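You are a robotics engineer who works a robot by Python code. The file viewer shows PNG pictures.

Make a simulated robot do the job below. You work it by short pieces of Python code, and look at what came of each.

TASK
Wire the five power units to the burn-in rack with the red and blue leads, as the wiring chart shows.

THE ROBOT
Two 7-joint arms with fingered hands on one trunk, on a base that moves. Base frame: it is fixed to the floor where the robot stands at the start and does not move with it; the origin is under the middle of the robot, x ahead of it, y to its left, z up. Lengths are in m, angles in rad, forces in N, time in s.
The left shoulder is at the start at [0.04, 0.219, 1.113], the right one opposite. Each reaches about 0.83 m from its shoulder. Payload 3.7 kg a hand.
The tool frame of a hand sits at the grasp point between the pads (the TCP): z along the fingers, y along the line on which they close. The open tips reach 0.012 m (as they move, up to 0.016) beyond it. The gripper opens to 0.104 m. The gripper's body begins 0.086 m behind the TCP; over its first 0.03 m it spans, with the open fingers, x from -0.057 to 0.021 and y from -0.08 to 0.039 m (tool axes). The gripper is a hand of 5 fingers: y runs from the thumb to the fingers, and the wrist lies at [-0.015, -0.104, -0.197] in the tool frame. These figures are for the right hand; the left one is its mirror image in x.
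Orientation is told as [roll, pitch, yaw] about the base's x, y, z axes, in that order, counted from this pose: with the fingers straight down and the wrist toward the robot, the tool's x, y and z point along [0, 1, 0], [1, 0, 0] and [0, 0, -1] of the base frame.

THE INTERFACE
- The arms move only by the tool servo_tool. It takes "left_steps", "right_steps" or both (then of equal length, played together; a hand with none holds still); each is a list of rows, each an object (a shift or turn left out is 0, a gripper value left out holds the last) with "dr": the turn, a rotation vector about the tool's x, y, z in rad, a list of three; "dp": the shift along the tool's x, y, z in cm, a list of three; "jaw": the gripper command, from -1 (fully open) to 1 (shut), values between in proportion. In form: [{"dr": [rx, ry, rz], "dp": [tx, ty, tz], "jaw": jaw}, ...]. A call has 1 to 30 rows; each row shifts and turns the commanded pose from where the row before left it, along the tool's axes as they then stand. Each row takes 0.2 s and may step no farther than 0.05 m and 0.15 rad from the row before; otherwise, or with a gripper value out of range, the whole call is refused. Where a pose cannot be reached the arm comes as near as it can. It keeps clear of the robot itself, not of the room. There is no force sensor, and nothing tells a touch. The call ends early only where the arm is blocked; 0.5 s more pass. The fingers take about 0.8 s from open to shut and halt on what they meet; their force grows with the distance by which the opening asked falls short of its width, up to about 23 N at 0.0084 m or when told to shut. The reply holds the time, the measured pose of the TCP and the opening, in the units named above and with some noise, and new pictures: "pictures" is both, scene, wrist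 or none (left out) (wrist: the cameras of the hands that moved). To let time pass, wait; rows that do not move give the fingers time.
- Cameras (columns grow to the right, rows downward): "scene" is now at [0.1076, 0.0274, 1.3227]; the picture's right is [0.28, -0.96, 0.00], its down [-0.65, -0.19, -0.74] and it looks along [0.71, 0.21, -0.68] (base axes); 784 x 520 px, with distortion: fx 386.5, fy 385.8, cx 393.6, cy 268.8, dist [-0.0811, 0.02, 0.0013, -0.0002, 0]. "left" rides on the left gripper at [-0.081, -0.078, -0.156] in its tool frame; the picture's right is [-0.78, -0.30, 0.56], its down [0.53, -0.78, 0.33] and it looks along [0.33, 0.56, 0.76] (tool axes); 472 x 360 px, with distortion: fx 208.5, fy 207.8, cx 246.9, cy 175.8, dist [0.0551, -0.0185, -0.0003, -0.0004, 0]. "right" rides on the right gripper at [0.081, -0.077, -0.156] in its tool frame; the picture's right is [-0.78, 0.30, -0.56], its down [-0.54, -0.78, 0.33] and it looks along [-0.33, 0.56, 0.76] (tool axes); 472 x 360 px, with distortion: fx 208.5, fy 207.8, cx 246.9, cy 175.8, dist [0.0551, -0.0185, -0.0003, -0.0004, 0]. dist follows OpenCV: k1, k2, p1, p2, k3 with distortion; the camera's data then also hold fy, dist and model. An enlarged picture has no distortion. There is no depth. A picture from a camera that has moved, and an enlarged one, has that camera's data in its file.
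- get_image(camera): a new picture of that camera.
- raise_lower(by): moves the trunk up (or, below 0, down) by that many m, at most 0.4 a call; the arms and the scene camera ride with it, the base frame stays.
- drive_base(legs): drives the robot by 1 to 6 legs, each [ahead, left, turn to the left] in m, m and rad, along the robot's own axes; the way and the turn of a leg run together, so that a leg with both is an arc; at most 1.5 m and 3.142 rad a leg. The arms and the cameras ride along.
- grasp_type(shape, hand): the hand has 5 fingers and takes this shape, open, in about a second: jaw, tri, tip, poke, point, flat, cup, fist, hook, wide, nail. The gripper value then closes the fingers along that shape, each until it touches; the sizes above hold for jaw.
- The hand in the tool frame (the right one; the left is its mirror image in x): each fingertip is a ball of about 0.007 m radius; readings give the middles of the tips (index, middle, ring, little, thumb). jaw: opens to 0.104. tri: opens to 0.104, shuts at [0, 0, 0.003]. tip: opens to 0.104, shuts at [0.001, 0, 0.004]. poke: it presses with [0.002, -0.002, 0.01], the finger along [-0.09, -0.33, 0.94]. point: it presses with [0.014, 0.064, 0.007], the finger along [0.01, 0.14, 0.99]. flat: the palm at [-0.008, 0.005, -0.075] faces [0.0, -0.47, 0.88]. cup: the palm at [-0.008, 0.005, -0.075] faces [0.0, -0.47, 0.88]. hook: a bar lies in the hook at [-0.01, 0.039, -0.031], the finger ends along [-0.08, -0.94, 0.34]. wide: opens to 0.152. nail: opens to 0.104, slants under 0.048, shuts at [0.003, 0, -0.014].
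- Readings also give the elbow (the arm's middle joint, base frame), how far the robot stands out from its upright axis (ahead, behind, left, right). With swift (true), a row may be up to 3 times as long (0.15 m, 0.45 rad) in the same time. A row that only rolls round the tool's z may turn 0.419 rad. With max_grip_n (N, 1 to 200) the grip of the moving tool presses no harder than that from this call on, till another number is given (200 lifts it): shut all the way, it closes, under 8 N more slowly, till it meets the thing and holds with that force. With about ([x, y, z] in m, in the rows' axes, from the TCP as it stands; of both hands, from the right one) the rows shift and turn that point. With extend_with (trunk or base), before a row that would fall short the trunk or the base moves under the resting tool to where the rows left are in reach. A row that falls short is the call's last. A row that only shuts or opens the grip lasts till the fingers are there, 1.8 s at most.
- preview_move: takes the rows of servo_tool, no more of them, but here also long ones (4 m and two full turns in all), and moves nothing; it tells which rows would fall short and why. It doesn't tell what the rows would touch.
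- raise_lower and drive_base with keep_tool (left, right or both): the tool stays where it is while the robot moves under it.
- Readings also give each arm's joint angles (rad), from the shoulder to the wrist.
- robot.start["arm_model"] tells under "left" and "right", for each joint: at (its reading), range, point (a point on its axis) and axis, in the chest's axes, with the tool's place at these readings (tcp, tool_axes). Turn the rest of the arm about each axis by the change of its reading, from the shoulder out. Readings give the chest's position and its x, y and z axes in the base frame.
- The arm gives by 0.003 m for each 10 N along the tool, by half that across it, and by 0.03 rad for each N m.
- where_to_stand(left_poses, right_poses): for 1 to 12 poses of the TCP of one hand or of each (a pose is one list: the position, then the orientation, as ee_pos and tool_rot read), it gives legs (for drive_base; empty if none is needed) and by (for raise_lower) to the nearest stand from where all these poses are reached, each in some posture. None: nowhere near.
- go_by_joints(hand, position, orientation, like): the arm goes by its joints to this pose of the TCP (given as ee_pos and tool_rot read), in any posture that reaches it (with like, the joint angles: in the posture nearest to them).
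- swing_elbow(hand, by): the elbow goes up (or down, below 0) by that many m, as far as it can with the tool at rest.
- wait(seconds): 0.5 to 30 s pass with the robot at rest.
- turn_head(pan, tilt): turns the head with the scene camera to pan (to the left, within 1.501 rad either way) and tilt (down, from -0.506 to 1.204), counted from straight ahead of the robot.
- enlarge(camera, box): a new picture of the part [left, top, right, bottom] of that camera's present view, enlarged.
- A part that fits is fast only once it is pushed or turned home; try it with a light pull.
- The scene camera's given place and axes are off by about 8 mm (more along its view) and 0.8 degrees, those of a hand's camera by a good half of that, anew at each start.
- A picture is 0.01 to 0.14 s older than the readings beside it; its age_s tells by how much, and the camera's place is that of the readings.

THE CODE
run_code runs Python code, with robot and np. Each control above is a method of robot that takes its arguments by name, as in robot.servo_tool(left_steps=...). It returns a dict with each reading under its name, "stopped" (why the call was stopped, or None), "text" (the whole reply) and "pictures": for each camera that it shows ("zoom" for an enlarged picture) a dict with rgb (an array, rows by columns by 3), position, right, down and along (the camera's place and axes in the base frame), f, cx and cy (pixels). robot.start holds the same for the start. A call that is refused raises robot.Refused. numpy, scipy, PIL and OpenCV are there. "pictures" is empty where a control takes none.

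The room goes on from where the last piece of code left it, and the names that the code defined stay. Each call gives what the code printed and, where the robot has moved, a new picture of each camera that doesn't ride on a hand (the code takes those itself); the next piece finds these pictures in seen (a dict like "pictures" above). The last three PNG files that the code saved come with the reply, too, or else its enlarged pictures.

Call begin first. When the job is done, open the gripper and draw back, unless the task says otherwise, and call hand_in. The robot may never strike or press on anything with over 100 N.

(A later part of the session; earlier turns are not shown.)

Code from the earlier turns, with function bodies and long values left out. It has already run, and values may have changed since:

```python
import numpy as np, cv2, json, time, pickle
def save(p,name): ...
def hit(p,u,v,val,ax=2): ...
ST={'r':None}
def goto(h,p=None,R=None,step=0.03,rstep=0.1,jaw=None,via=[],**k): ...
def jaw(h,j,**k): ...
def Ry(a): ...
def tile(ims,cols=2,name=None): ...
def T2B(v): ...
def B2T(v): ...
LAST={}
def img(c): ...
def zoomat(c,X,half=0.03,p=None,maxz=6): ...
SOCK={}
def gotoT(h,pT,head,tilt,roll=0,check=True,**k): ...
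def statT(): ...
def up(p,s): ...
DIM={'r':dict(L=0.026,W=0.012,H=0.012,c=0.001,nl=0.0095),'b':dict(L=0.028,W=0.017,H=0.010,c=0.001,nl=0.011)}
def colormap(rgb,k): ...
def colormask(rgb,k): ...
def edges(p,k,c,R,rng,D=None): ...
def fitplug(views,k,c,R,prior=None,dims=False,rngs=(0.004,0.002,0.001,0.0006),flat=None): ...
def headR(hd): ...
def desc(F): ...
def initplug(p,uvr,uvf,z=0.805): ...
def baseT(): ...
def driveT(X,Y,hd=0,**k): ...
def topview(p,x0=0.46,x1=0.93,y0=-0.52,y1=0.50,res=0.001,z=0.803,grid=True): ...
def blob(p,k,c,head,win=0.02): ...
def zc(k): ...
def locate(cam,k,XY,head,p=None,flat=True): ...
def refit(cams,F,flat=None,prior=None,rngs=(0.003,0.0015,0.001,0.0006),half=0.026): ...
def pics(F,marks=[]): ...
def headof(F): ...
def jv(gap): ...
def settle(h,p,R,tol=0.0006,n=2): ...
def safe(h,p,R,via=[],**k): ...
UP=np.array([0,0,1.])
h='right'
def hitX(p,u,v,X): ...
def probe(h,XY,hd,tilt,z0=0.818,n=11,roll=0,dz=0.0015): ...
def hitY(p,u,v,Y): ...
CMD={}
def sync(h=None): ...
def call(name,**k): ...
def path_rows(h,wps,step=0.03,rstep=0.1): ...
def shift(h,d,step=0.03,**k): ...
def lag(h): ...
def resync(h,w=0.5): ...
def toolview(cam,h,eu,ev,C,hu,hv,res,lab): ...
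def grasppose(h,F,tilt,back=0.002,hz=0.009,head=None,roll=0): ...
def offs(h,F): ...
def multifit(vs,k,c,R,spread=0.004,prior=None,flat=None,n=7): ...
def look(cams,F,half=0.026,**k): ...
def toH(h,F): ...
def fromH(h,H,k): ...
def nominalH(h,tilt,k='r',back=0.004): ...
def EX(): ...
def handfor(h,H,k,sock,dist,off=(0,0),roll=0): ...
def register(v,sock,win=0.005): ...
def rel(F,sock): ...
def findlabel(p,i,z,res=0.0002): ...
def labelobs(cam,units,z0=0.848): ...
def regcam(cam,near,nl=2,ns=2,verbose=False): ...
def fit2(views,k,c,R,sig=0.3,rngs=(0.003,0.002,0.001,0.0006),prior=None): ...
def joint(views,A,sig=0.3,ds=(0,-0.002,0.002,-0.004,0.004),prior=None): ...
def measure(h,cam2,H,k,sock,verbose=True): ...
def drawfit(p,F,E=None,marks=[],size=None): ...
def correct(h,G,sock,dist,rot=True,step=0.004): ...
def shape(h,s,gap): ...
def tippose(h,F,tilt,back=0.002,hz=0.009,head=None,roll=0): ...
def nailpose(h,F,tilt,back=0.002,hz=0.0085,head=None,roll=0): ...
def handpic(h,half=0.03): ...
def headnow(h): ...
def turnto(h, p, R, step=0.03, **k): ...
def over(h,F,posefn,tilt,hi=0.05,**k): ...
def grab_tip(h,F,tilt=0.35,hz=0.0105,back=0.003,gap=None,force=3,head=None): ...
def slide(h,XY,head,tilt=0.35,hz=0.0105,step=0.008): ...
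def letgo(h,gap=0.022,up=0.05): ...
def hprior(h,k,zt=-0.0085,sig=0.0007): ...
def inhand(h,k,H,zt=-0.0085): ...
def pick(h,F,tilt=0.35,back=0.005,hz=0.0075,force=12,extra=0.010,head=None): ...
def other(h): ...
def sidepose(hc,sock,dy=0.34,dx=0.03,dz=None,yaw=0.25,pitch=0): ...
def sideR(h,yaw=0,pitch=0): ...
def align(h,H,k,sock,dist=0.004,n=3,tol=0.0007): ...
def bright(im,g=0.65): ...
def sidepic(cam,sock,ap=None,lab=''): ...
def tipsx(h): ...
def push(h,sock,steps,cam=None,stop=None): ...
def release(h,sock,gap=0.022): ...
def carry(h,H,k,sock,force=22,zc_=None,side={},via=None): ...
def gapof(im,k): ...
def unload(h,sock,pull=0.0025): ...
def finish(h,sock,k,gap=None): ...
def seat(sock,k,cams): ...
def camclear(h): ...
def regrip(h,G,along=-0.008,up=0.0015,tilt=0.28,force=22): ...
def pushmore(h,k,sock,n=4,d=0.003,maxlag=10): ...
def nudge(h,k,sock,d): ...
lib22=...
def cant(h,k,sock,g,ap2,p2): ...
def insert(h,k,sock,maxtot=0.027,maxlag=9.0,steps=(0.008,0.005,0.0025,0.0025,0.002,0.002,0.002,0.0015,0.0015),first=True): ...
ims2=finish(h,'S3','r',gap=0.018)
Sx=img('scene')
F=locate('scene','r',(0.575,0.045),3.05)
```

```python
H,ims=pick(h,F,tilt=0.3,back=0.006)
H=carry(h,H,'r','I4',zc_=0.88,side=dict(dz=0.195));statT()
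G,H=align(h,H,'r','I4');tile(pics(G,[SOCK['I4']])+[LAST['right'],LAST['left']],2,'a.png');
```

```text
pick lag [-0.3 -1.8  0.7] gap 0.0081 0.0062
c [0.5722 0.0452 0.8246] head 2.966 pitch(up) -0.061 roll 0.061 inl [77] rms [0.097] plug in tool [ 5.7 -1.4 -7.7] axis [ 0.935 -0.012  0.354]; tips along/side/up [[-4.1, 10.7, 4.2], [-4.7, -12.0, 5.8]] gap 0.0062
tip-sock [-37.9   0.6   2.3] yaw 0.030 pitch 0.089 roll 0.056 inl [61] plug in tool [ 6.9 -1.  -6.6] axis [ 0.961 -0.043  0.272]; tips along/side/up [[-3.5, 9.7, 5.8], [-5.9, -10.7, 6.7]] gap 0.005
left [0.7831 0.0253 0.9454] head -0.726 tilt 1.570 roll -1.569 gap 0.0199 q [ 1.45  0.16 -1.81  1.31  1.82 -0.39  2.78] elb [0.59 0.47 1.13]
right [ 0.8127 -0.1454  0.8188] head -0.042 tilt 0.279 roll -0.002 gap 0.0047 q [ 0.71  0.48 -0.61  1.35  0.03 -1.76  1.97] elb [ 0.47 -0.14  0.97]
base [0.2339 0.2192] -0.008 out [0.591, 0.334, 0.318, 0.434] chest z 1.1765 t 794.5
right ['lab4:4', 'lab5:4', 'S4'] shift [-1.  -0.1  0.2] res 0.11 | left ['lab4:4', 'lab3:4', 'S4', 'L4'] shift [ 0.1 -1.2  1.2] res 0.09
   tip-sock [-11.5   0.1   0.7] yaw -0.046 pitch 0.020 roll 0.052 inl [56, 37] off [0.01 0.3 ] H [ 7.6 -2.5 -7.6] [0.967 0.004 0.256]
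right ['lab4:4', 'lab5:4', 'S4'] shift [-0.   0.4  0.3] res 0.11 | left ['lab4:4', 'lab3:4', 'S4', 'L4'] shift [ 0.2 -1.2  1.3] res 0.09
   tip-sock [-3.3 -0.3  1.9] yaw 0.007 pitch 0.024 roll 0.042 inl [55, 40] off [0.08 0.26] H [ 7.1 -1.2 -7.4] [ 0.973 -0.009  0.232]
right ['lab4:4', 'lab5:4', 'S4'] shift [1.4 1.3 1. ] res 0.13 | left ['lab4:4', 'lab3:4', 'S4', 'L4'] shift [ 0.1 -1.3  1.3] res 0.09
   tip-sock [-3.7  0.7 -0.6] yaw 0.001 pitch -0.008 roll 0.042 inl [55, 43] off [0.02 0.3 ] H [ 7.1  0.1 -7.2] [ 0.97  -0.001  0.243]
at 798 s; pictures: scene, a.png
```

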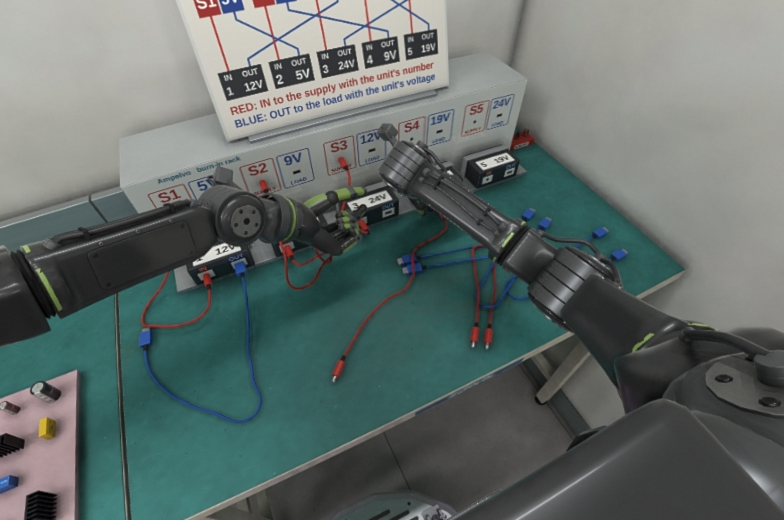

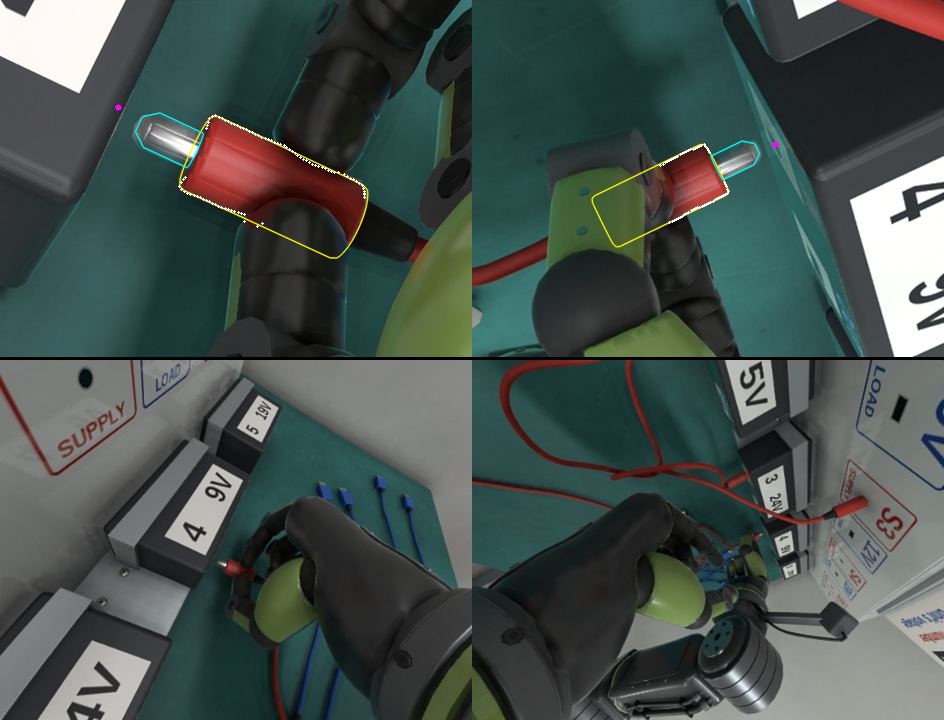

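```python
shift(h,T2B([0,-0.0003,0.0004]))
ok,ims2=insert(h,'r','I4');print(ok)
if ok: ims2=ims2[-2:]+finish(h,'I4','r')
tile(ims2,4,'b.png');
```

```text
tot 8.0 lag [ 2.2 -1.2  1.1] gap 6.75 f 0.0041 
tot 13.0 lag [ 2.9 -0.5  0.2] gap 4.75 f 0.004 yaw -0.007 pitch 0.005 inl [35, 56]
tot 15.5 lag [ 4.6 -0.8  1. ] gap 3.75 f 0.0041 yaw 0.015 pitch 0.018 inl [45, 57]
tot 18.0 lag [ 3.5 -0.4  1.3] gap 0.125 f 0.0041 
tot 20.0 lag [ 5.  -0.3  1.2] gap -0.5 f 0.0041 
True
pull [ 0.7 -1.6 -0.3]
open 0.017
I4 front gap mm -0.07 tip-sock [ 9.1 -1.  -0.2] yaw 0.003 pitch 0.041 roll 0.011 inl [88, 119]
at 813 s; pictures: scene, b.png
```

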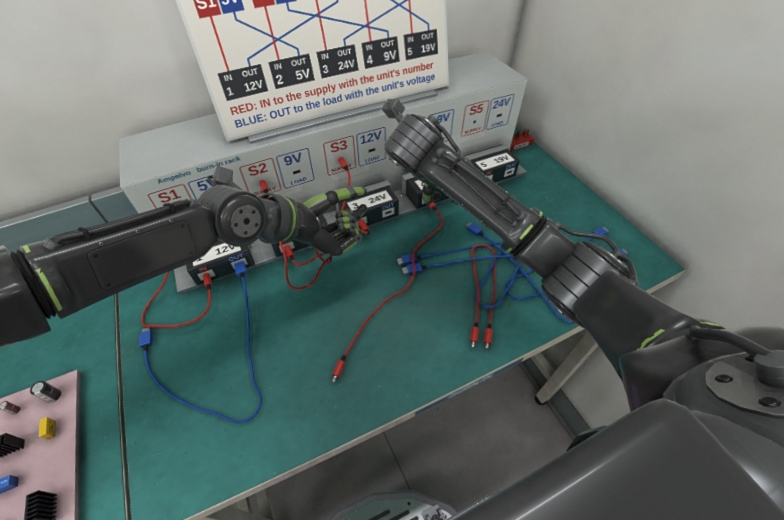

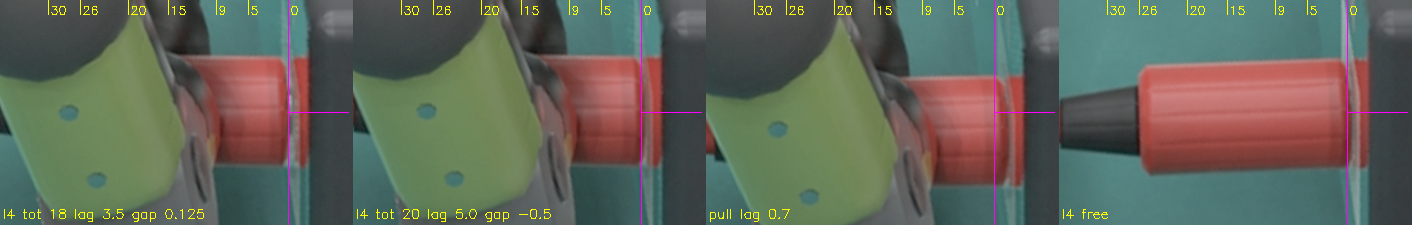

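```python
lib23=r'''
def unload(h,sock,pull=0.0015):
    for i in range(3):
        l=lag(h)/1000
        if l[0]<-pull+0.0006: break
        shift(h,T2B([-min(l[0]+pull+0.0008,0.007),-0.5*l[1]*(i==0),-0.5*l[2]*(i==0)]),step=0.003);call('wait',seconds=0.5)
    l=lag(h);ap,sh,p,i=regcam(other(h),SOCK[sock],nl=1,ns=0);im=sidepic(other(h),sock,ap,lab='pull lag %.1f'%l[0]);print('pull',l[:3]);shift(h,T2B([pull,0,0]));return im
def parkleft(d=(-0.10,0.22,0.07)): safe('left',CMD['left'][0]+T2B(d),CMD['left'][1]);resync('left',0.8)
'''
open('lib23.py','w').write(lib23); exec(lib23)
parkleft((-0.07,0.28,0.11))
gotoT(h,[0.70,-0.03,0.93],1.2,0.3);Sx=img('scene')
F=locate('scene','r',B2T(hit(Sx,338,369,0.805)),2.3);print(desc(F))
H,ims=pick(h,F,tilt=0.38,back=0.006)
H=carry(h,H,'r','S4',force=20,side=dict(dz=0.15,dx=0.04));statT()
G,H=align(h,H,'r','S4');tile(pics(G,[SOCK['S4']])+[LAST['right'],LAST['left']],2,'a.png');print(camclear(h))
```

```text
!! goto err right [-0.0017 -0.002   0.0016] [ 0.0065 -0.0032  0.0051]
c [0.5922 0.1539 0.8053] head 2.384 pitch(up) 0.004 roll 0.012 inl [120] rms [0.066]
!! goto err right [-0.0009 -0.0038  0.0004] [ 0.0068 -0.0043 -0.0013]
pick lag [-1.7 -1.5 -1.7] gap 0.0079 0.0076
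c [0.5899 0.1515 0.8265] head 2.365 pitch(up) 0.005 roll 0.011 inl [82] rms [0.101] plug in tool [ 5.2 -2.4 -7.1] axis [0.931 0.006 0.365]; tips along/side/up [[-3.1, 11.8, 5.0], [-5.1, -10.8, 7.5]] gap 0.0064
tip-sock [-40.9   1.8   2.5] yaw 0.024 pitch 0.121 roll 0.003 inl [69] plug in tool [ 3.6 -1.8 -7.6] axis [ 0.968 -0.016  0.249]; tips along/side/up [[0.2, 9.6, 6.0], [-2.4, -11.3, 5.8]] gap 0.0041
left [0.8467 0.0272 0.9981] head -1.091 tilt 1.570 roll -1.569 gap 0.0199 q [ 1.48  0.07 -1.65  1.01  2.05 -0.62  2.48] elb [0.6  0.44 1.14]
right [ 0.8892 -0.1422  0.9222] head -0.018 tilt 0.252 roll -0.002 gap 0.0047 q [ 1.08  0.36 -0.63  0.99  0.04 -1.76  1.78] elb [ 0.55 -0.1   1.04]
base [0.2339 0.2192] -0.008 out [0.669, 0.335, 0.29, 0.412] chest z 1.173 t 842.3
right ['lab4:1', 'lab5:4'] shift [-0.3  0.   0. ] res 0.02 | left ['lab4:4', 'lab3:4'] shift [ 0.2 -0.9  1.1] res 0.11
   tip-sock [-10.5  -0.8   1.8] yaw -0.071 pitch -0.049 roll -0.002 inl [60, 33] off [ 0.25 -0.01] H [ 6.5 -0.7 -7.7] [0.954 0.052 0.296]
right ['lab4:1', 'lab5:2', 'drop'] shift [ 0.5 -0.2  0.2] res 0.02 | left ['lab4:4', 'lab3:4'] shift [ 0.2 -1.   1.1] res 0.10
   tip-sock [-5.2 -0.6 -1.4] yaw 0.007 pitch 0.030 roll -0.004 inl [64, 44] off [0.74 0.06] H [ 4.7 -1.6 -7.6] [0.963 0.042 0.267]
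right ['lab4:1', 'lab5:2'] shift [-1.  -0.2  1.2] res 0.41 | left ['lab4:4', 'lab3:4'] shift [ 0.2 -0.9  1.1] res 0.10
   tip-sock [-5.4 -0.2  0.7] yaw 0.021 pitch -0.005 roll -0.008 inl [66, 35] off [ 2.35 -0.15] H [ 4.7 -0.9 -6.2] [0.962 0.028 0.271]
right ['lab4:0', 'lab5:2'] shift [-0.  -0.6  0.6] res 0.03 | left ['lab4:4', 'lab3:4'] shift [ 0.2 -0.9  1.1] res 0.10
   tip-sock [-1.7 -0.5  0.5] yaw -0.025 pitch -0.019 roll -0.014 inl [67, 32] off [0.2  0.09] H [ 4.7 -2.6 -7.8] [0.957 0.051 0.287]
32.6
at 846 s; pictures: scene, a.png
```

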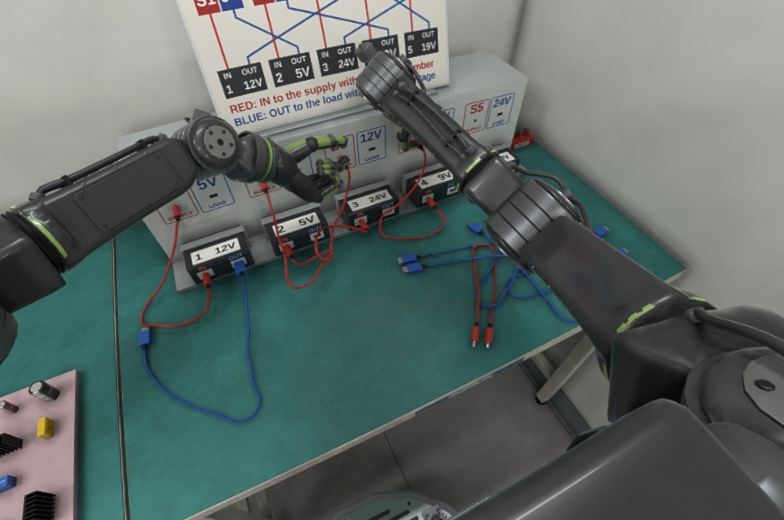

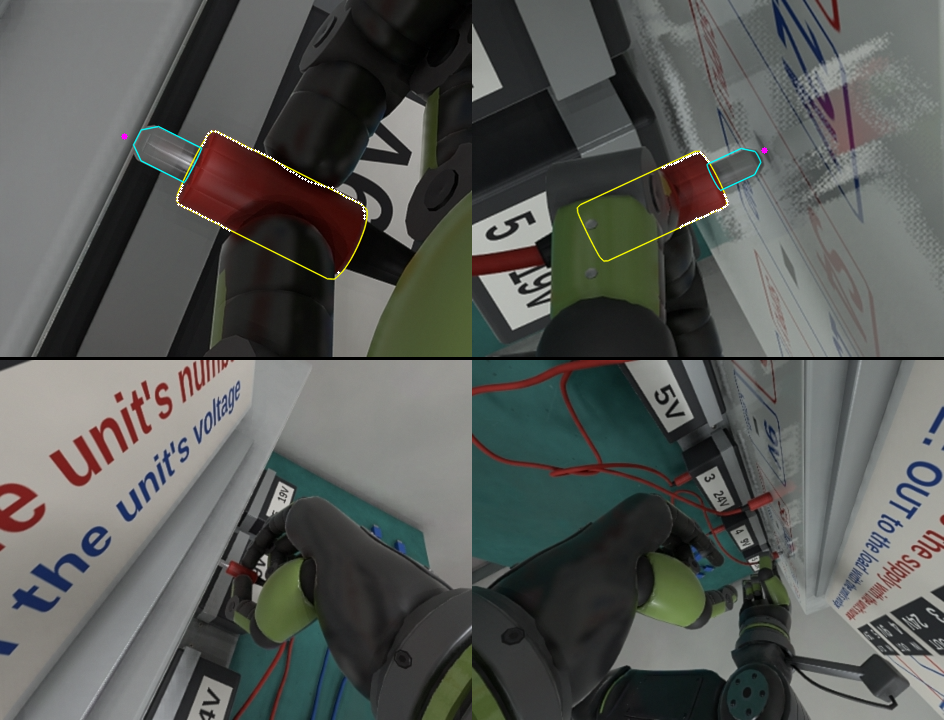

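```python
shift(h,T2B([-0.002,0.0004,-0.0002]))
ok,ims2=insert(h,'r','S4');print(ok,camclear(h))
if ok: ims2=ims2[-2:]+finish(h,'S4','r')
tile(ims2,4,'b.png');
```

```text
tot 8.0 lag [ 1.4  1.4 -0.3] gap 5.625 f 0.0039 yaw -0.003 pitch -0.027 inl [29, 62]
tot 13.0 lag [ 4.   2.3 -0.6] gap 4.25 f 0.0037 yaw 0.022 pitch 0.022 inl [29, 47]
tot 15.5 lag [ 2.9  1.4 -0.7] gap 1.125 f 0.0043 
tot 18.0 lag [4.1 2.2 1. ] gap -0.5 f 0.0042 
tot 20.0 lag [5.8 2.2 1.1] gap -0.5 f 0.0043 
True 18.6
pull [-0.1  1.3 -0.4]
open 0.0169
S4 front gap mm 0.27 tip-sock [ 8.7 -0.5 -0.2] yaw -0.053 pitch -0.009 roll -0.001 inl [85, 114]
at 861 s; pictures: scene, b.png
```

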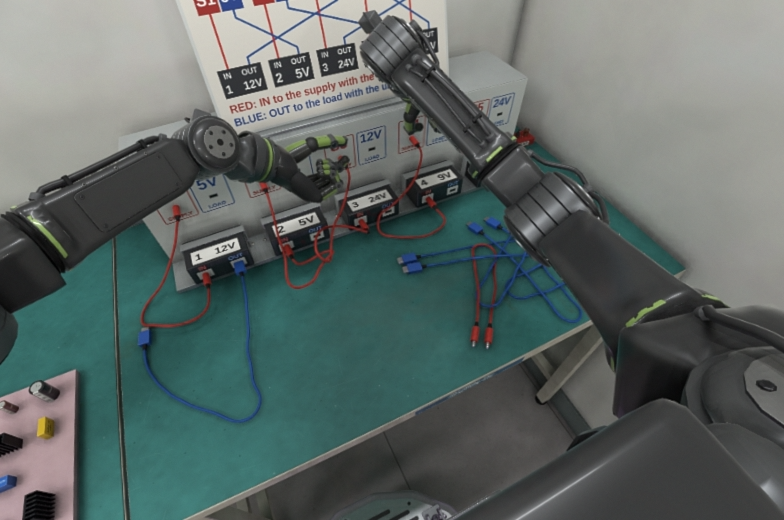

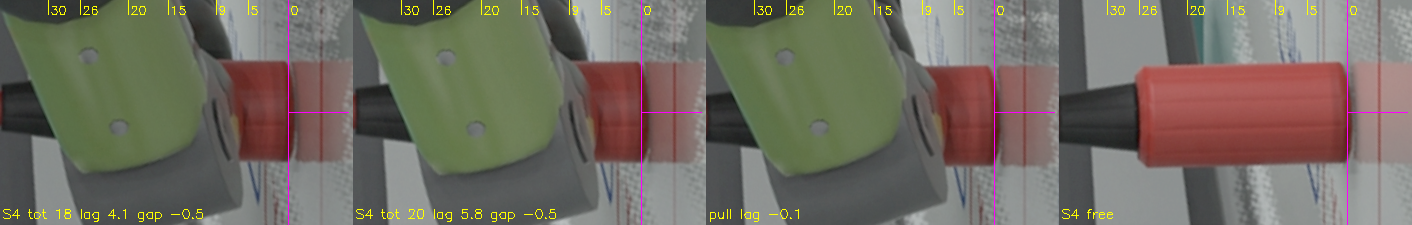

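```python
parkleft((-0.13,0.28,0.06))
gotoT(h,[0.70,0.12,1.02],1.3,0.3)
Sx=img('scene')
z=zoomat('scene',T2B([0.665,-0.215,0.805]),0.075,Sx);save(up(z,1.6),'a.png');zp=z
```

```text
!! goto err left [-0.0009 -0.0008  0.0029] [-0.0002  0.0008 -0.0063]
!! goto err right [-0.0012 -0.0032 -0.0012] [ 0.0081  0.0014 -0.0018]
at 867 s; pictures: scene, a.png
```

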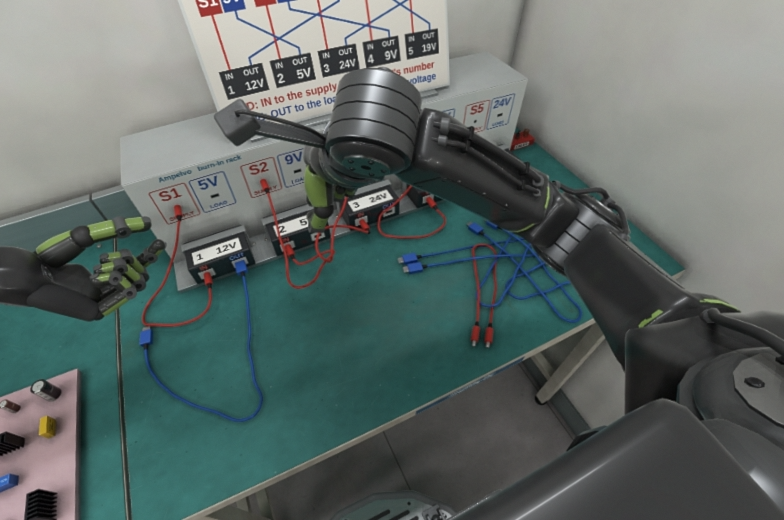

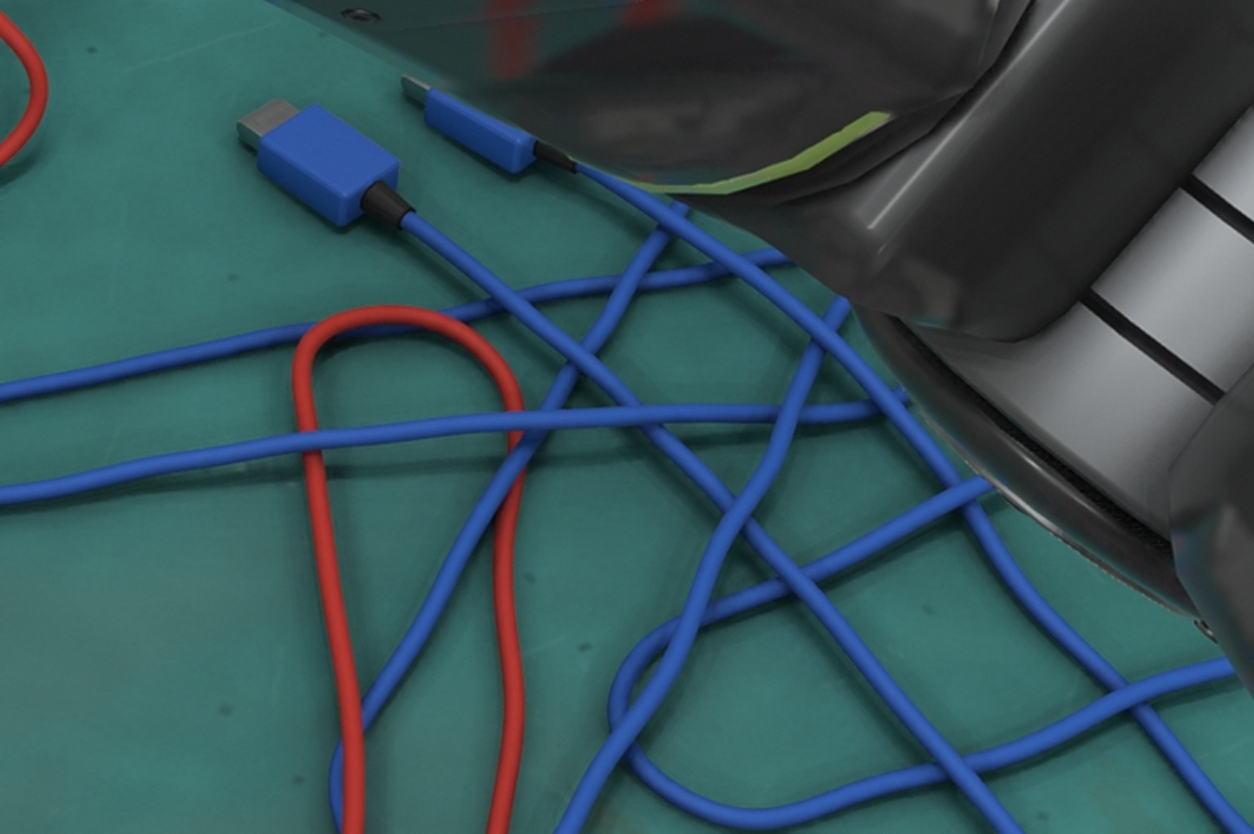

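```python
resync(h,0.8);driveT(0.225,0.14);call('turn_head',pan=-0.35,tilt=0.9)
z=zoomat('scene',T2B([0.547,-0.078,0.805]),0.035,maxz=9);save(z,'b.png')
Fa=multifit([z],'r',T2B([0.553,-0.066,zc('r')]),headR(2.4),flat=zc('r'),spread=0.003);print(desc(Fa))
Fb=multifit([z],'r',T2B([0.540,-0.086,zc('r')]),headR(2.4),flat=zc('r'),spread=0.003);print(desc(Fb))
tile([drawfit(z,Fa),drawfit(z,Fb)],2,'b.png');
```

```text
c [ 0.5494 -0.0674  0.8054] head 2.439 pitch(up) 0.001 roll -0.001 inl [117] rms [0.05]
c [ 0.5373 -0.0861  0.8054] head 2.443 pitch(up) 0.005 roll 0.007 inl [116] rms [0.075]
at 870 s; pictures: scene, b.png
```

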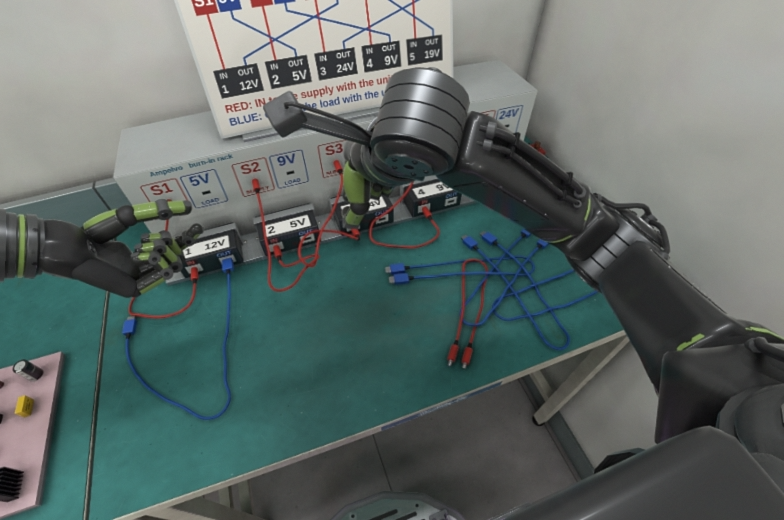

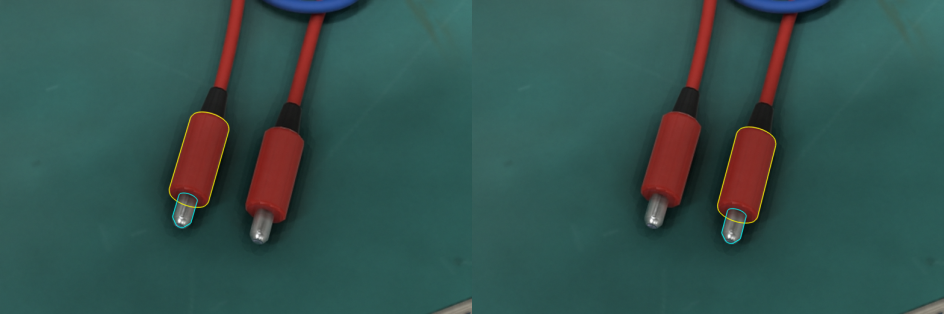

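```python
lib24=r'''
def grab_tip(h,F,tilt=0.35,hz=0.0105,back=0.003,gap=None,force=3,head=None,side=0.0):
    shape(h,'tip',gap or DIM[F['k']]['W']+0.008)
    G=over(h,F,tippose,tilt,back=back,hz=hz,head=head);p,R=tippose(h,G,tilt,back=back,hz=hz,head=head)
    if side:
        goto(h,p+R[:,1]*side+UP*0.014,R);goto(h,p+R[:,1]*side,R,step=0.004)
    else: goto(h,p,R,step=0.005)
    r=jaw(h,1,max_grip_n=force);print('tip grab gap',r[h+'_finger_gap'],lag(h));return G
def tv(name='a.png',y0=-0.52,y1=0.3,res=0.0008,cam='scene',p=None):
    p=p or zoomat(cam,T2B([0.66,(y0+y1)/2,0.8]),(y1-y0)*0.36);im=topview(p,0.46,0.88,y0,y1,res)
    if name: save(im,name)
    return im
'''
open('lib24.py','w').write(lib24); exec(lib24)
gotoT(h,[0.62,-0.02,0.92],1.9,0.3)
G=grab_tip(h,Fa,gap=0.016,side=0.004,back=0.0);ims=[handpic(h)]
slide(h,(0.56,0.03),2.0);ims.append(handpic(h));slide(h,(0.57,0.16),1.8,step=0.012);ims.append(handpic(h));statT()
tile(ims,3,'b.png');
```

```text
tip grab gap 0.0023 [-0.6  1.7 -0.7  0.6  0.8  2.7]
slid gap 0.0023 [ 0.5  0.7 -0.6 -2.8 -3.5 -0.9]
slid gap 0.0024 [ 1.7 -1.1 -1.1  4.6 -2.  -1.9]
left [0.7067 0.2288 1.0573] head -2.325 tilt 1.572 roll -1.570 gap 0.0199 q [ 1.55  1.07 -1.58  1.94  2.08 -0.74  2.46] elb [0.44 0.63 1.17]
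right [0.5686 0.1598 0.8152] head 1.802 tilt 0.346 roll 0.003 gap 0.0024 q [ 0.26  0.38 -0.9   2.2   0.2  -1.35  0.95] elb [ 0.35 -0.19  0.89]
base [0.2251 0.1388] -0.008 out [0.491, 0.337, 0.556, 0.395] chest z 1.1723 t 887.4
at 887 s; pictures: scene, b.png
```

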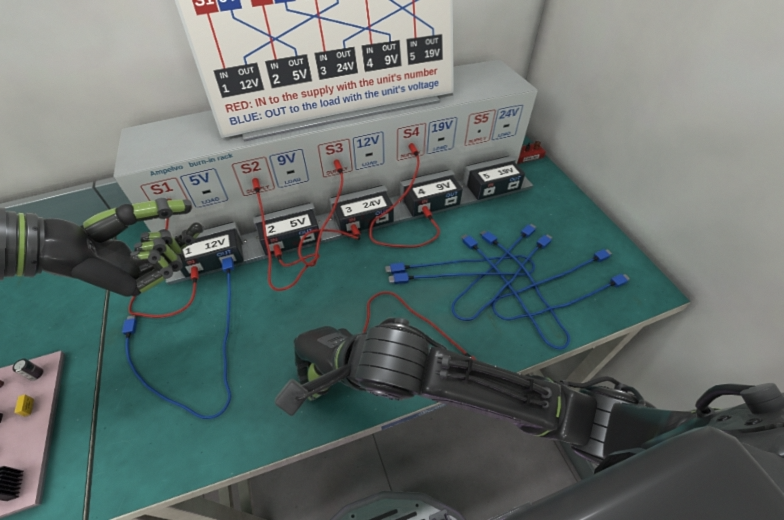

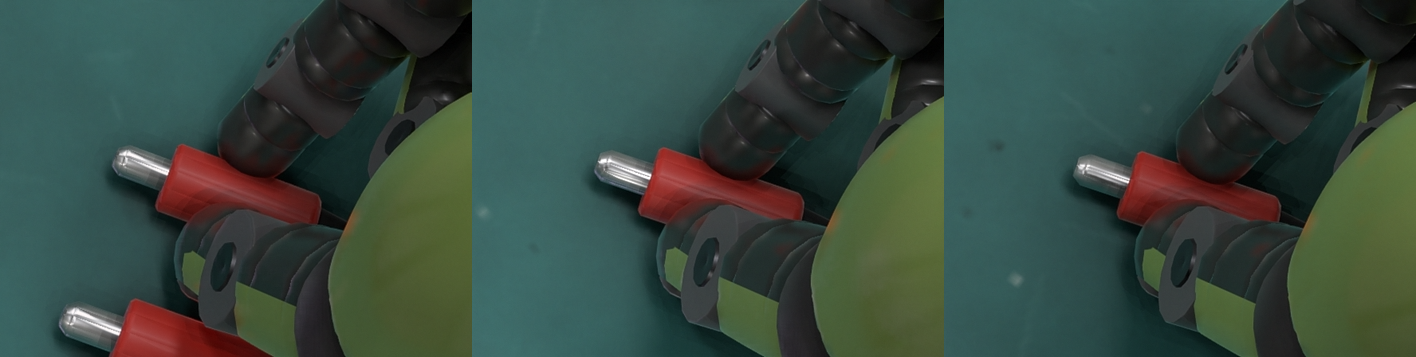

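```python
letgo(h);gotoT(h,[0.66,0.22,1.0],1.4,0.3);tv();
```

```text
at 892 s; pictures: scene, a.png
```

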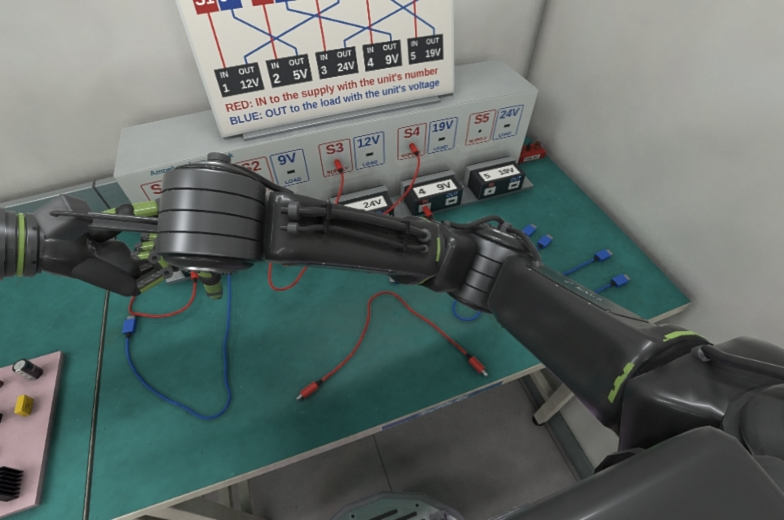

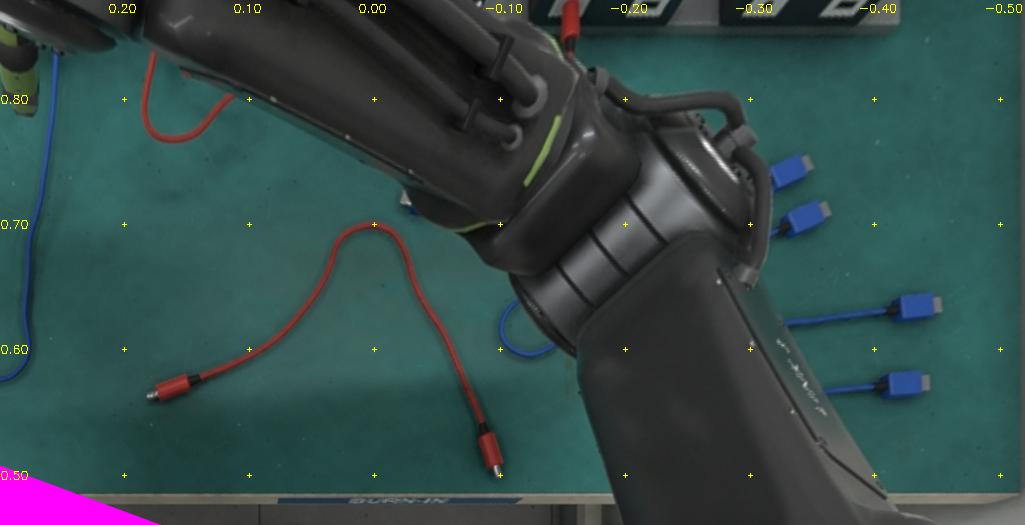

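```python
gotoT(h,[0.64,0.10,0.95],1.7,0.3);driveT(0.245,0.11)
gotoT(h,[0.66,0.02,0.92],1.7,0.3);Sx=img('scene')
F=locate('scene','r',(0.57,0.16),1.9);print(desc(F))
H,ims=pick(h,F,tilt=0.33,back=0.006)
H=carry(h,H,'r','I5',zc_=0.90,force=20,side=dict(dz=0.195));statT()
G,H=align(h,H,'r','I5');tile(pics(G,[SOCK['I5']])+[LAST['right'],LAST['left']],2,'a.png');
```

```text
c [0.5687 0.1613 0.8054] head 1.927 pitch(up) 0.001 roll 0.000 inl [126] rms [0.063]
pick lag [-0.1 -1.  -0.6] gap 0.0064 0.0063
c [0.5648 0.158  0.826 ] head 1.887 pitch(up) -0.181 roll 0.004 inl [72] rms [0.118] plug in tool [ 5.5 -3.3 -6.3] axis [0.874 0.032 0.484]; tips along/side/up [[-3.9, 11.0, 5.3], [-7.4, -10.0, 5.5]] gap 0.0047
tip-sock [-39.1  -3.1   5.5] yaw -0.032 pitch 0.179 roll 0.013 inl [69] plug in tool [ 7.2 -0.6 -5.9] axis [0.944 0.06  0.325]; tips along/side/up [[-4.4, 8.3, 5.8], [-6.2, -11.3, 7.2]] gap 0.0031
left [ 0.7783 -0.1249  0.9463] head -1.068 tilt 1.570 roll -1.569 gap 0.0199 q [ 1.43  0.05 -1.77  1.27  1.63 -0.41  2.96] elb [0.6  0.33 1.12]
right [ 0.8116 -0.2965  0.8203] head 0.061 tilt 0.336 roll 0.001 gap 0.0029 q [ 0.7   0.72 -0.75  1.47  0.23 -1.61  2.03] elb [ 0.45 -0.31  0.99]
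base [0.2449 0.1123] -0.009 out [0.578, 0.336, 0.283, 0.499] chest z 1.1731 t 924.9
right ['lab5:4', 'S5'] shift [-0.4  0.6 -0.9] res 0.10 | left ['lab5:4', 'lab4:2', 'S5'] shift [ 0.1 -1.3  1.2] res 0.12
   tip-sock [-12.3   1.2   1.6] yaw 0.028 pitch 0.045 roll 0.012 inl [57, 38] off [0.29 0.44] H [ 8.  -1.5 -7.1] [0.957 0.033 0.287]
right ['lab5:4', 'S5'] shift [-0.7  0.6 -0.6] res 0.12 | left ['lab5:4', 'lab4:2', 'S5'] shift [ 0.2 -1.3  1.2] res 0.12
   tip-sock [-4.   1.7  0.5] yaw 0.017 pitch -0.009 roll 0.013 inl [60, 48] off [0.29 0.26] H [ 7.9 -0.7 -6.7] [0.957 0.012 0.291]
right ['lab5:4', 'S5'] shift [ 0.9 -0.6  0.6] res 0.09 | left ['lab5:4', 'lab4:2', 'S5', 'L5'] shift [ 0.1 -1.3  1.2] res 0.12
   tip-sock [-3.8 -0.6 -0.4] yaw -0.003 pitch -0.005 roll 0.013 inl [58, 46] off [0.28 0.27] H [ 6.2 -2.4 -7.8] [0.955 0.021 0.296]
at 927 s; pictures: scene, a.png
```

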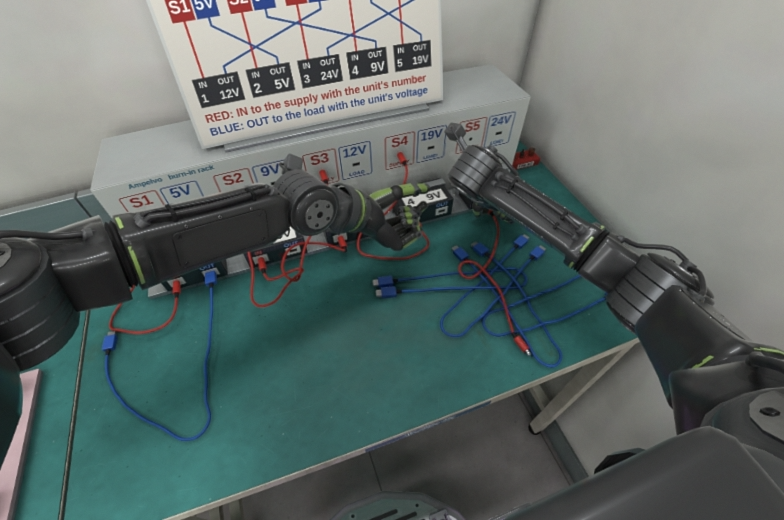

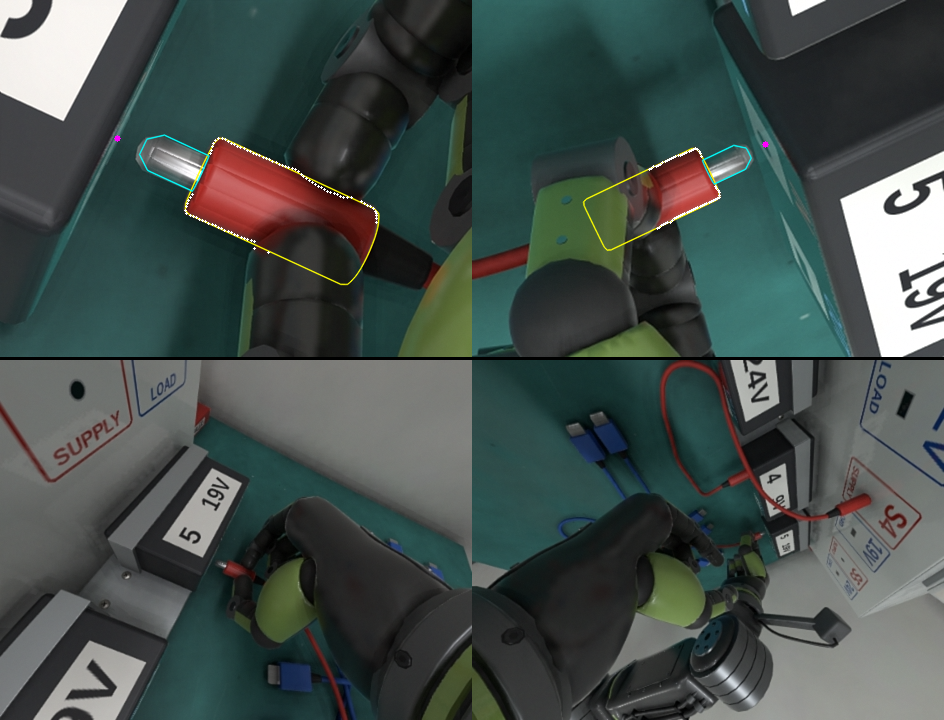

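```python
shift(h,T2B([0,0.0003,0.0003]))
ok,ims2=insert(h,'r','I5');print(ok)
if ok:
    ims2=ims2[-2:]+finish(h,'I5','r');parkleft((-0.07,0.35,0.11));gotoT(h,[0.80,-0.30,1.02],0.3,0.4)
    save(zoomat('scene',T2B([0.65,-0.24,0.8]),0.12),'a.png')
tile(ims2,4,'b.png');
```

```text
tot 8.0 lag [ 3.2  0.6 -1.1] gap 7.5 f 0.0029 
tot 13.0 lag [ 4.1  0.3 -0.7] gap 5.125 f 0.0026 yaw 0.050 pitch -0.009 inl [50, 57]
tot 15.5 lag [ 5.3  1.7 -0.9] gap 3.875 f 0.0029 yaw 0.029 pitch -0.002 inl [46, 60]
tot 18.0 lag [ 3.7  1.1 -1.4] gap 0.125 f 0.0029 
tot 20.0 lag [ 4.3  2.2 -1.2] gap -0.5 f 0.0032 
True
pull [-1.1  0.4 -1.1]
open 0.0179
I5 front gap mm -0.19 tip-sock [ 9.2 -2.2 -1. ] yaw 0.000 pitch 0.031 roll 0.013 inl [119, 118]
!! goto err left [ 0.0025 -0.0013 -0.0029] [-0.0001  0.0018 -0.0033]
at 946 s; pictures: scene, a.png, b.png
```

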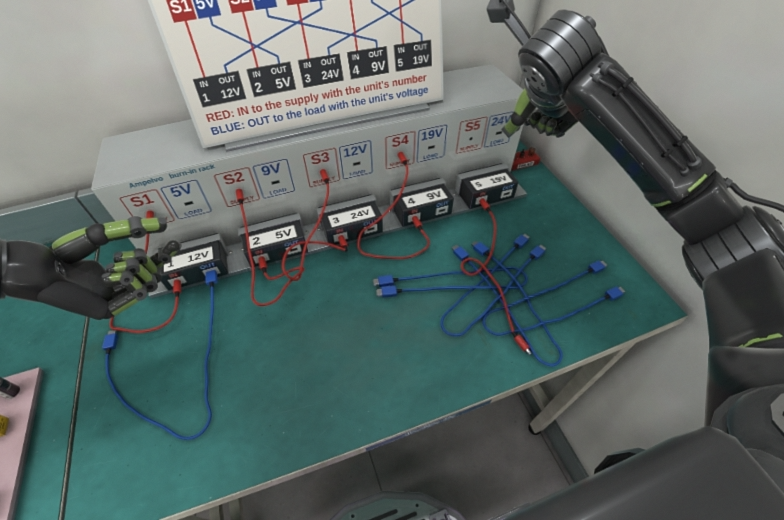

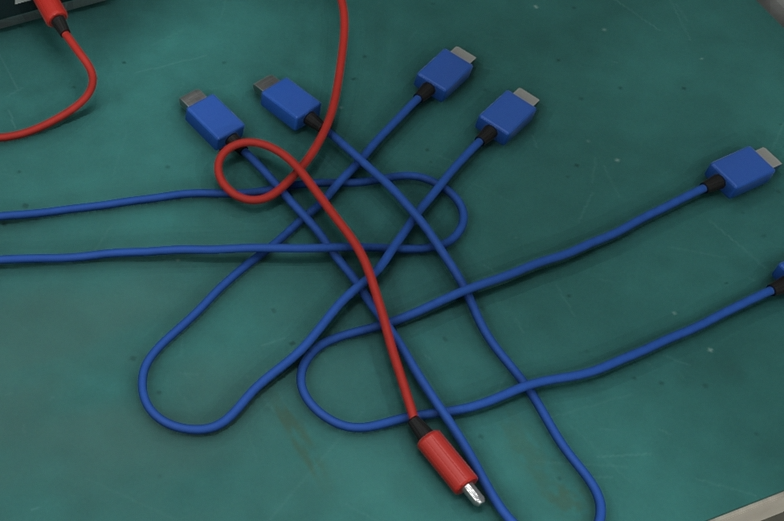

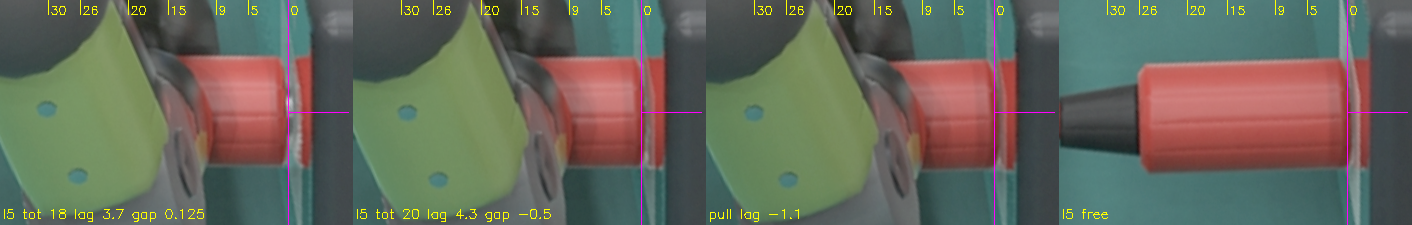

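```python
resync(h,0.8);gotoT(h,[0.72,-0.15,0.98],0.8,0.3);driveT(0.21,0.16);call('turn_head',pan=-0.5,tilt=0.9)
F=locate('scene','r',(0.55,-0.213),3.2);print(desc(F));ims=pics(F)
gotoT(h,[0.60,-0.12,0.92],2.2,0.2);statT()
G=grab_tip(h,F,tilt=0.2,hz=0.0125,gap=0.018,back=0.0);ims.append(handpic(h));statT()
c=B2T(G['c']);slide(h,(c[0]-0.003,c[1]+0.02),3.1,tilt=0.2,hz=0.0125);slide(h,(0.535,-0.12),2.6,tilt=0.2);ims.append(handpic(h))
letgo(h);tile(ims,3,'a.png');
```

```text
c [ 0.5456 -0.2085  0.8054] head -3.012 pitch(up) 0.003 roll 0.005 inl [120] rms [0.077]
left [0.6737 0.2747 1.0556] head -1.381 tilt 1.571 roll -1.569 gap 0.0199 q [ 1.57  1.18 -1.61  2.    2.13 -0.75  2.39] elb [0.4  0.66 1.17]
right [ 0.602  -0.1216  0.9188] head 2.201 tilt 0.202 roll -0.005 gap 0.0179 q [ 0.42  1.4  -0.55  2.07  1.63 -0.9  -0.08] elb [ 0.29 -0.37  1.12]
base [0.2099 0.1571] -0.006 out [0.472, 0.336, 0.571, 0.601] chest z 1.174 t 954.0
!! goto err right [-0.0008  0.0023  0.0019] [ 0.    -0.     0.002]
tip grab gap 0.0042 [ 0.5  0.4  1.2 -1.  -0.1  1.6]
left [0.6734 0.2747 1.0558] head -1.415 tilt 1.571 roll -1.569 gap 0.0199 q [ 1.57  1.18 -1.61  2.    2.13 -0.75  2.39] elb [0.39 0.67 1.17]
right [ 0.5447 -0.2106  0.815 ] head -3.014 tilt 0.200 roll -0.001 gap 0.0042 q [ 0.46  1.16 -0.64  1.52  1.86 -1.57 -1.49] elb [ 0.32 -0.34  1.06]
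base [0.2099 0.1571] -0.006 out [0.471, 0.336, 0.571, 0.573] chest z 1.1744 t 962.8
slid gap 0.0046 [ 0.1  1.2 -0.1 -5.1 -1.8 -2.9]
slid gap 0.0047 [-0.8  2.6 -0.7  5.3  5.   2.1]
at 970 s; pictures: scene, a.png
```

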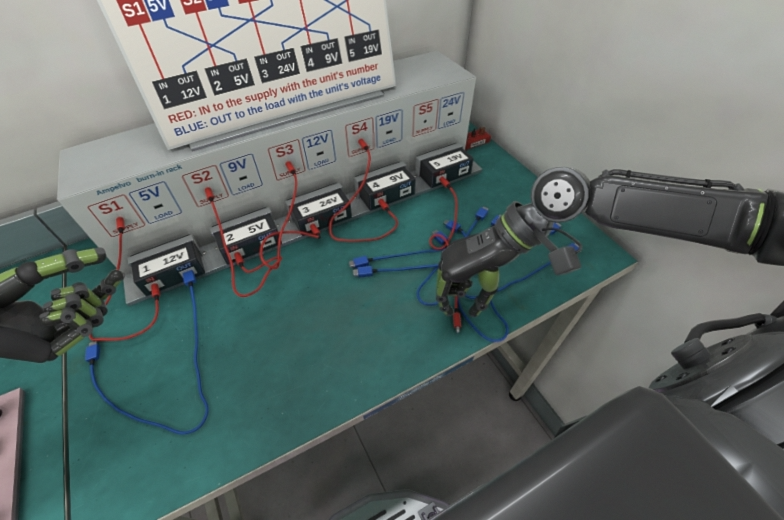

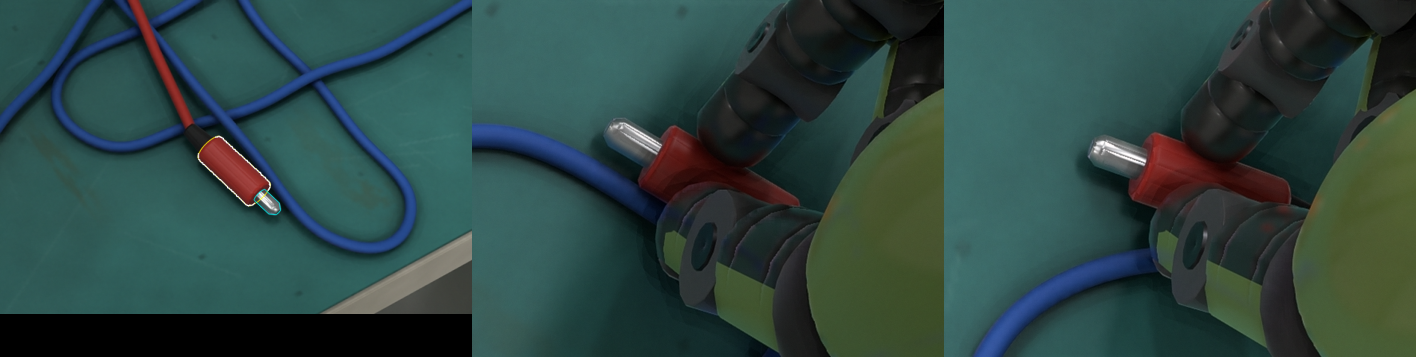

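```python
gotoT(h,[0.74,-0.25,1.03],0.7,0.3);Sx=img('scene')
save(zoomat('scene',T2B([0.60,-0.19,0.8]),0.13),'a.png');zz=zoomat('scene',T2B([0.60,-0.19,0.8]),0.13)
```

```text
at 975 s; pictures: scene, a.png
```

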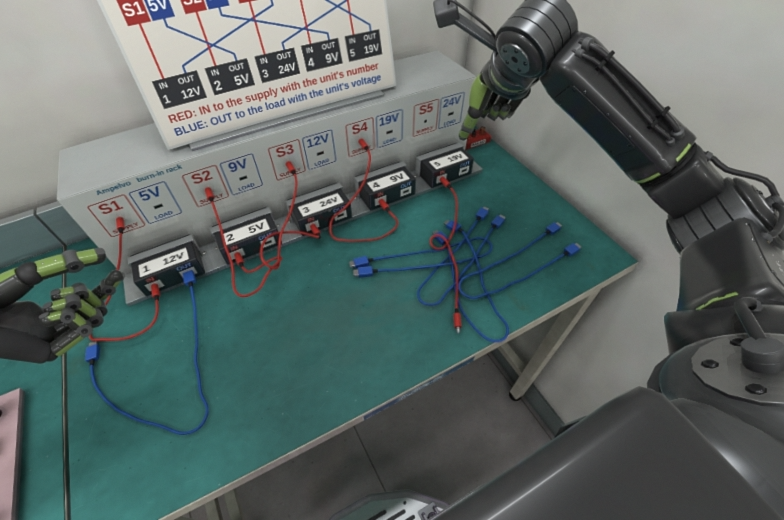

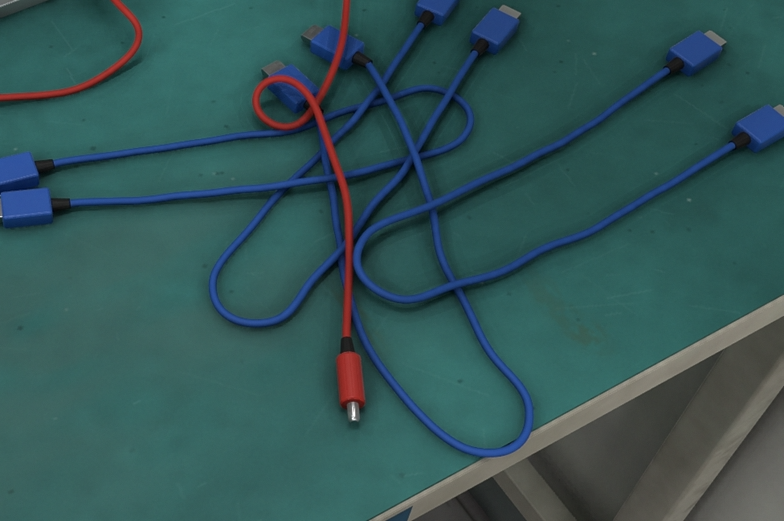

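```python
F=locate('scene','r',(0.533,-0.117),2.6);print(desc(F))
gotoT(h,[0.60,-0.10,0.92],2.0,0.25)
G=grab_tip(h,F,tilt=0.25,gap=0.017,back=-0.002);ims=[handpic(h)]
slide(h,(0.525,-0.065),2.15,tilt=0.25);ims.append(handpic(h));letgo(h);gotoT(h,[0.60,-0.10,0.90],2.15,0.3)
F=locate('scene','r',(0.525,-0.065),2.15);print(desc(F));tile(ims+pics(F),3,'a.png');
```

```text
no blob
Traceback (most recent call last):
  File "code117", line 2, in <module>
    F=locate('scene','r',(0.533,-0.117),2.6);print(desc(F))
                                                   ~~~~^^^
TypeError: 'NoneType' object is not subscriptable
at 975 s; pictures: fail.png
```

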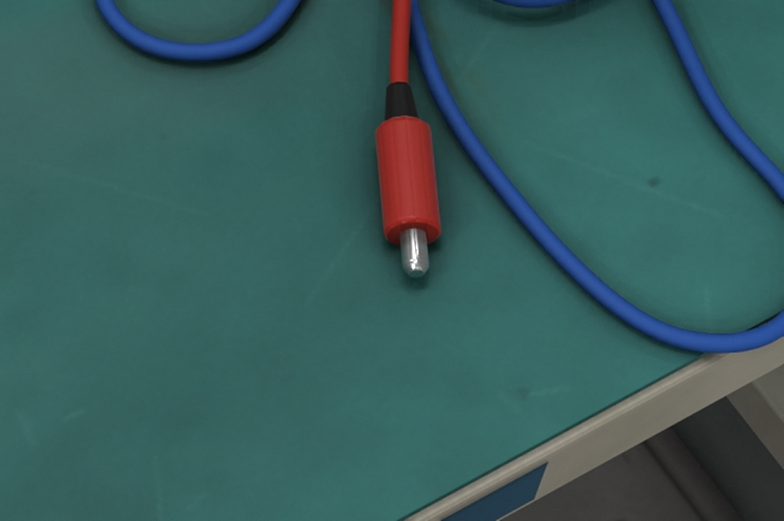

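```python
c=B2T(hit(zz,351,378,0.805));print(c)
F=locate('scene','r',c,2.6);print(desc(F))
gotoT(h,[0.60,-0.10,0.92],2.0,0.25)
G=grab_tip(h,F,tilt=0.25,gap=0.017,back=-0.002);ims=[handpic(h)]
slide(h,(0.53,-0.065),2.15,tilt=0.25);ims.append(handpic(h));letgo(h);ims.append(img(h));gotoT(h,[0.60,-0.10,0.90],2.15,0.3)
tile(ims,3,'a.png');
```

```text
[ 0.5483 -0.1318  0.805 ]
c [ 0.5473 -0.1306  0.8053] head 2.619 pitch(up) 0.008 roll 0.009 inl [112] rms [0.104]
!! goto err right [-0.0008  0.003   0.0024] [0.0016 0.0012 0.0021]
tip grab gap 0.0001 [-1.1  1.4 -0.2 -3.3  4.2 -4.5]
slid gap 0.0001 [-1.9  1.8  0.5  6.1  1.6 -2.9]
at 992 s; pictures: scene, a.png
```

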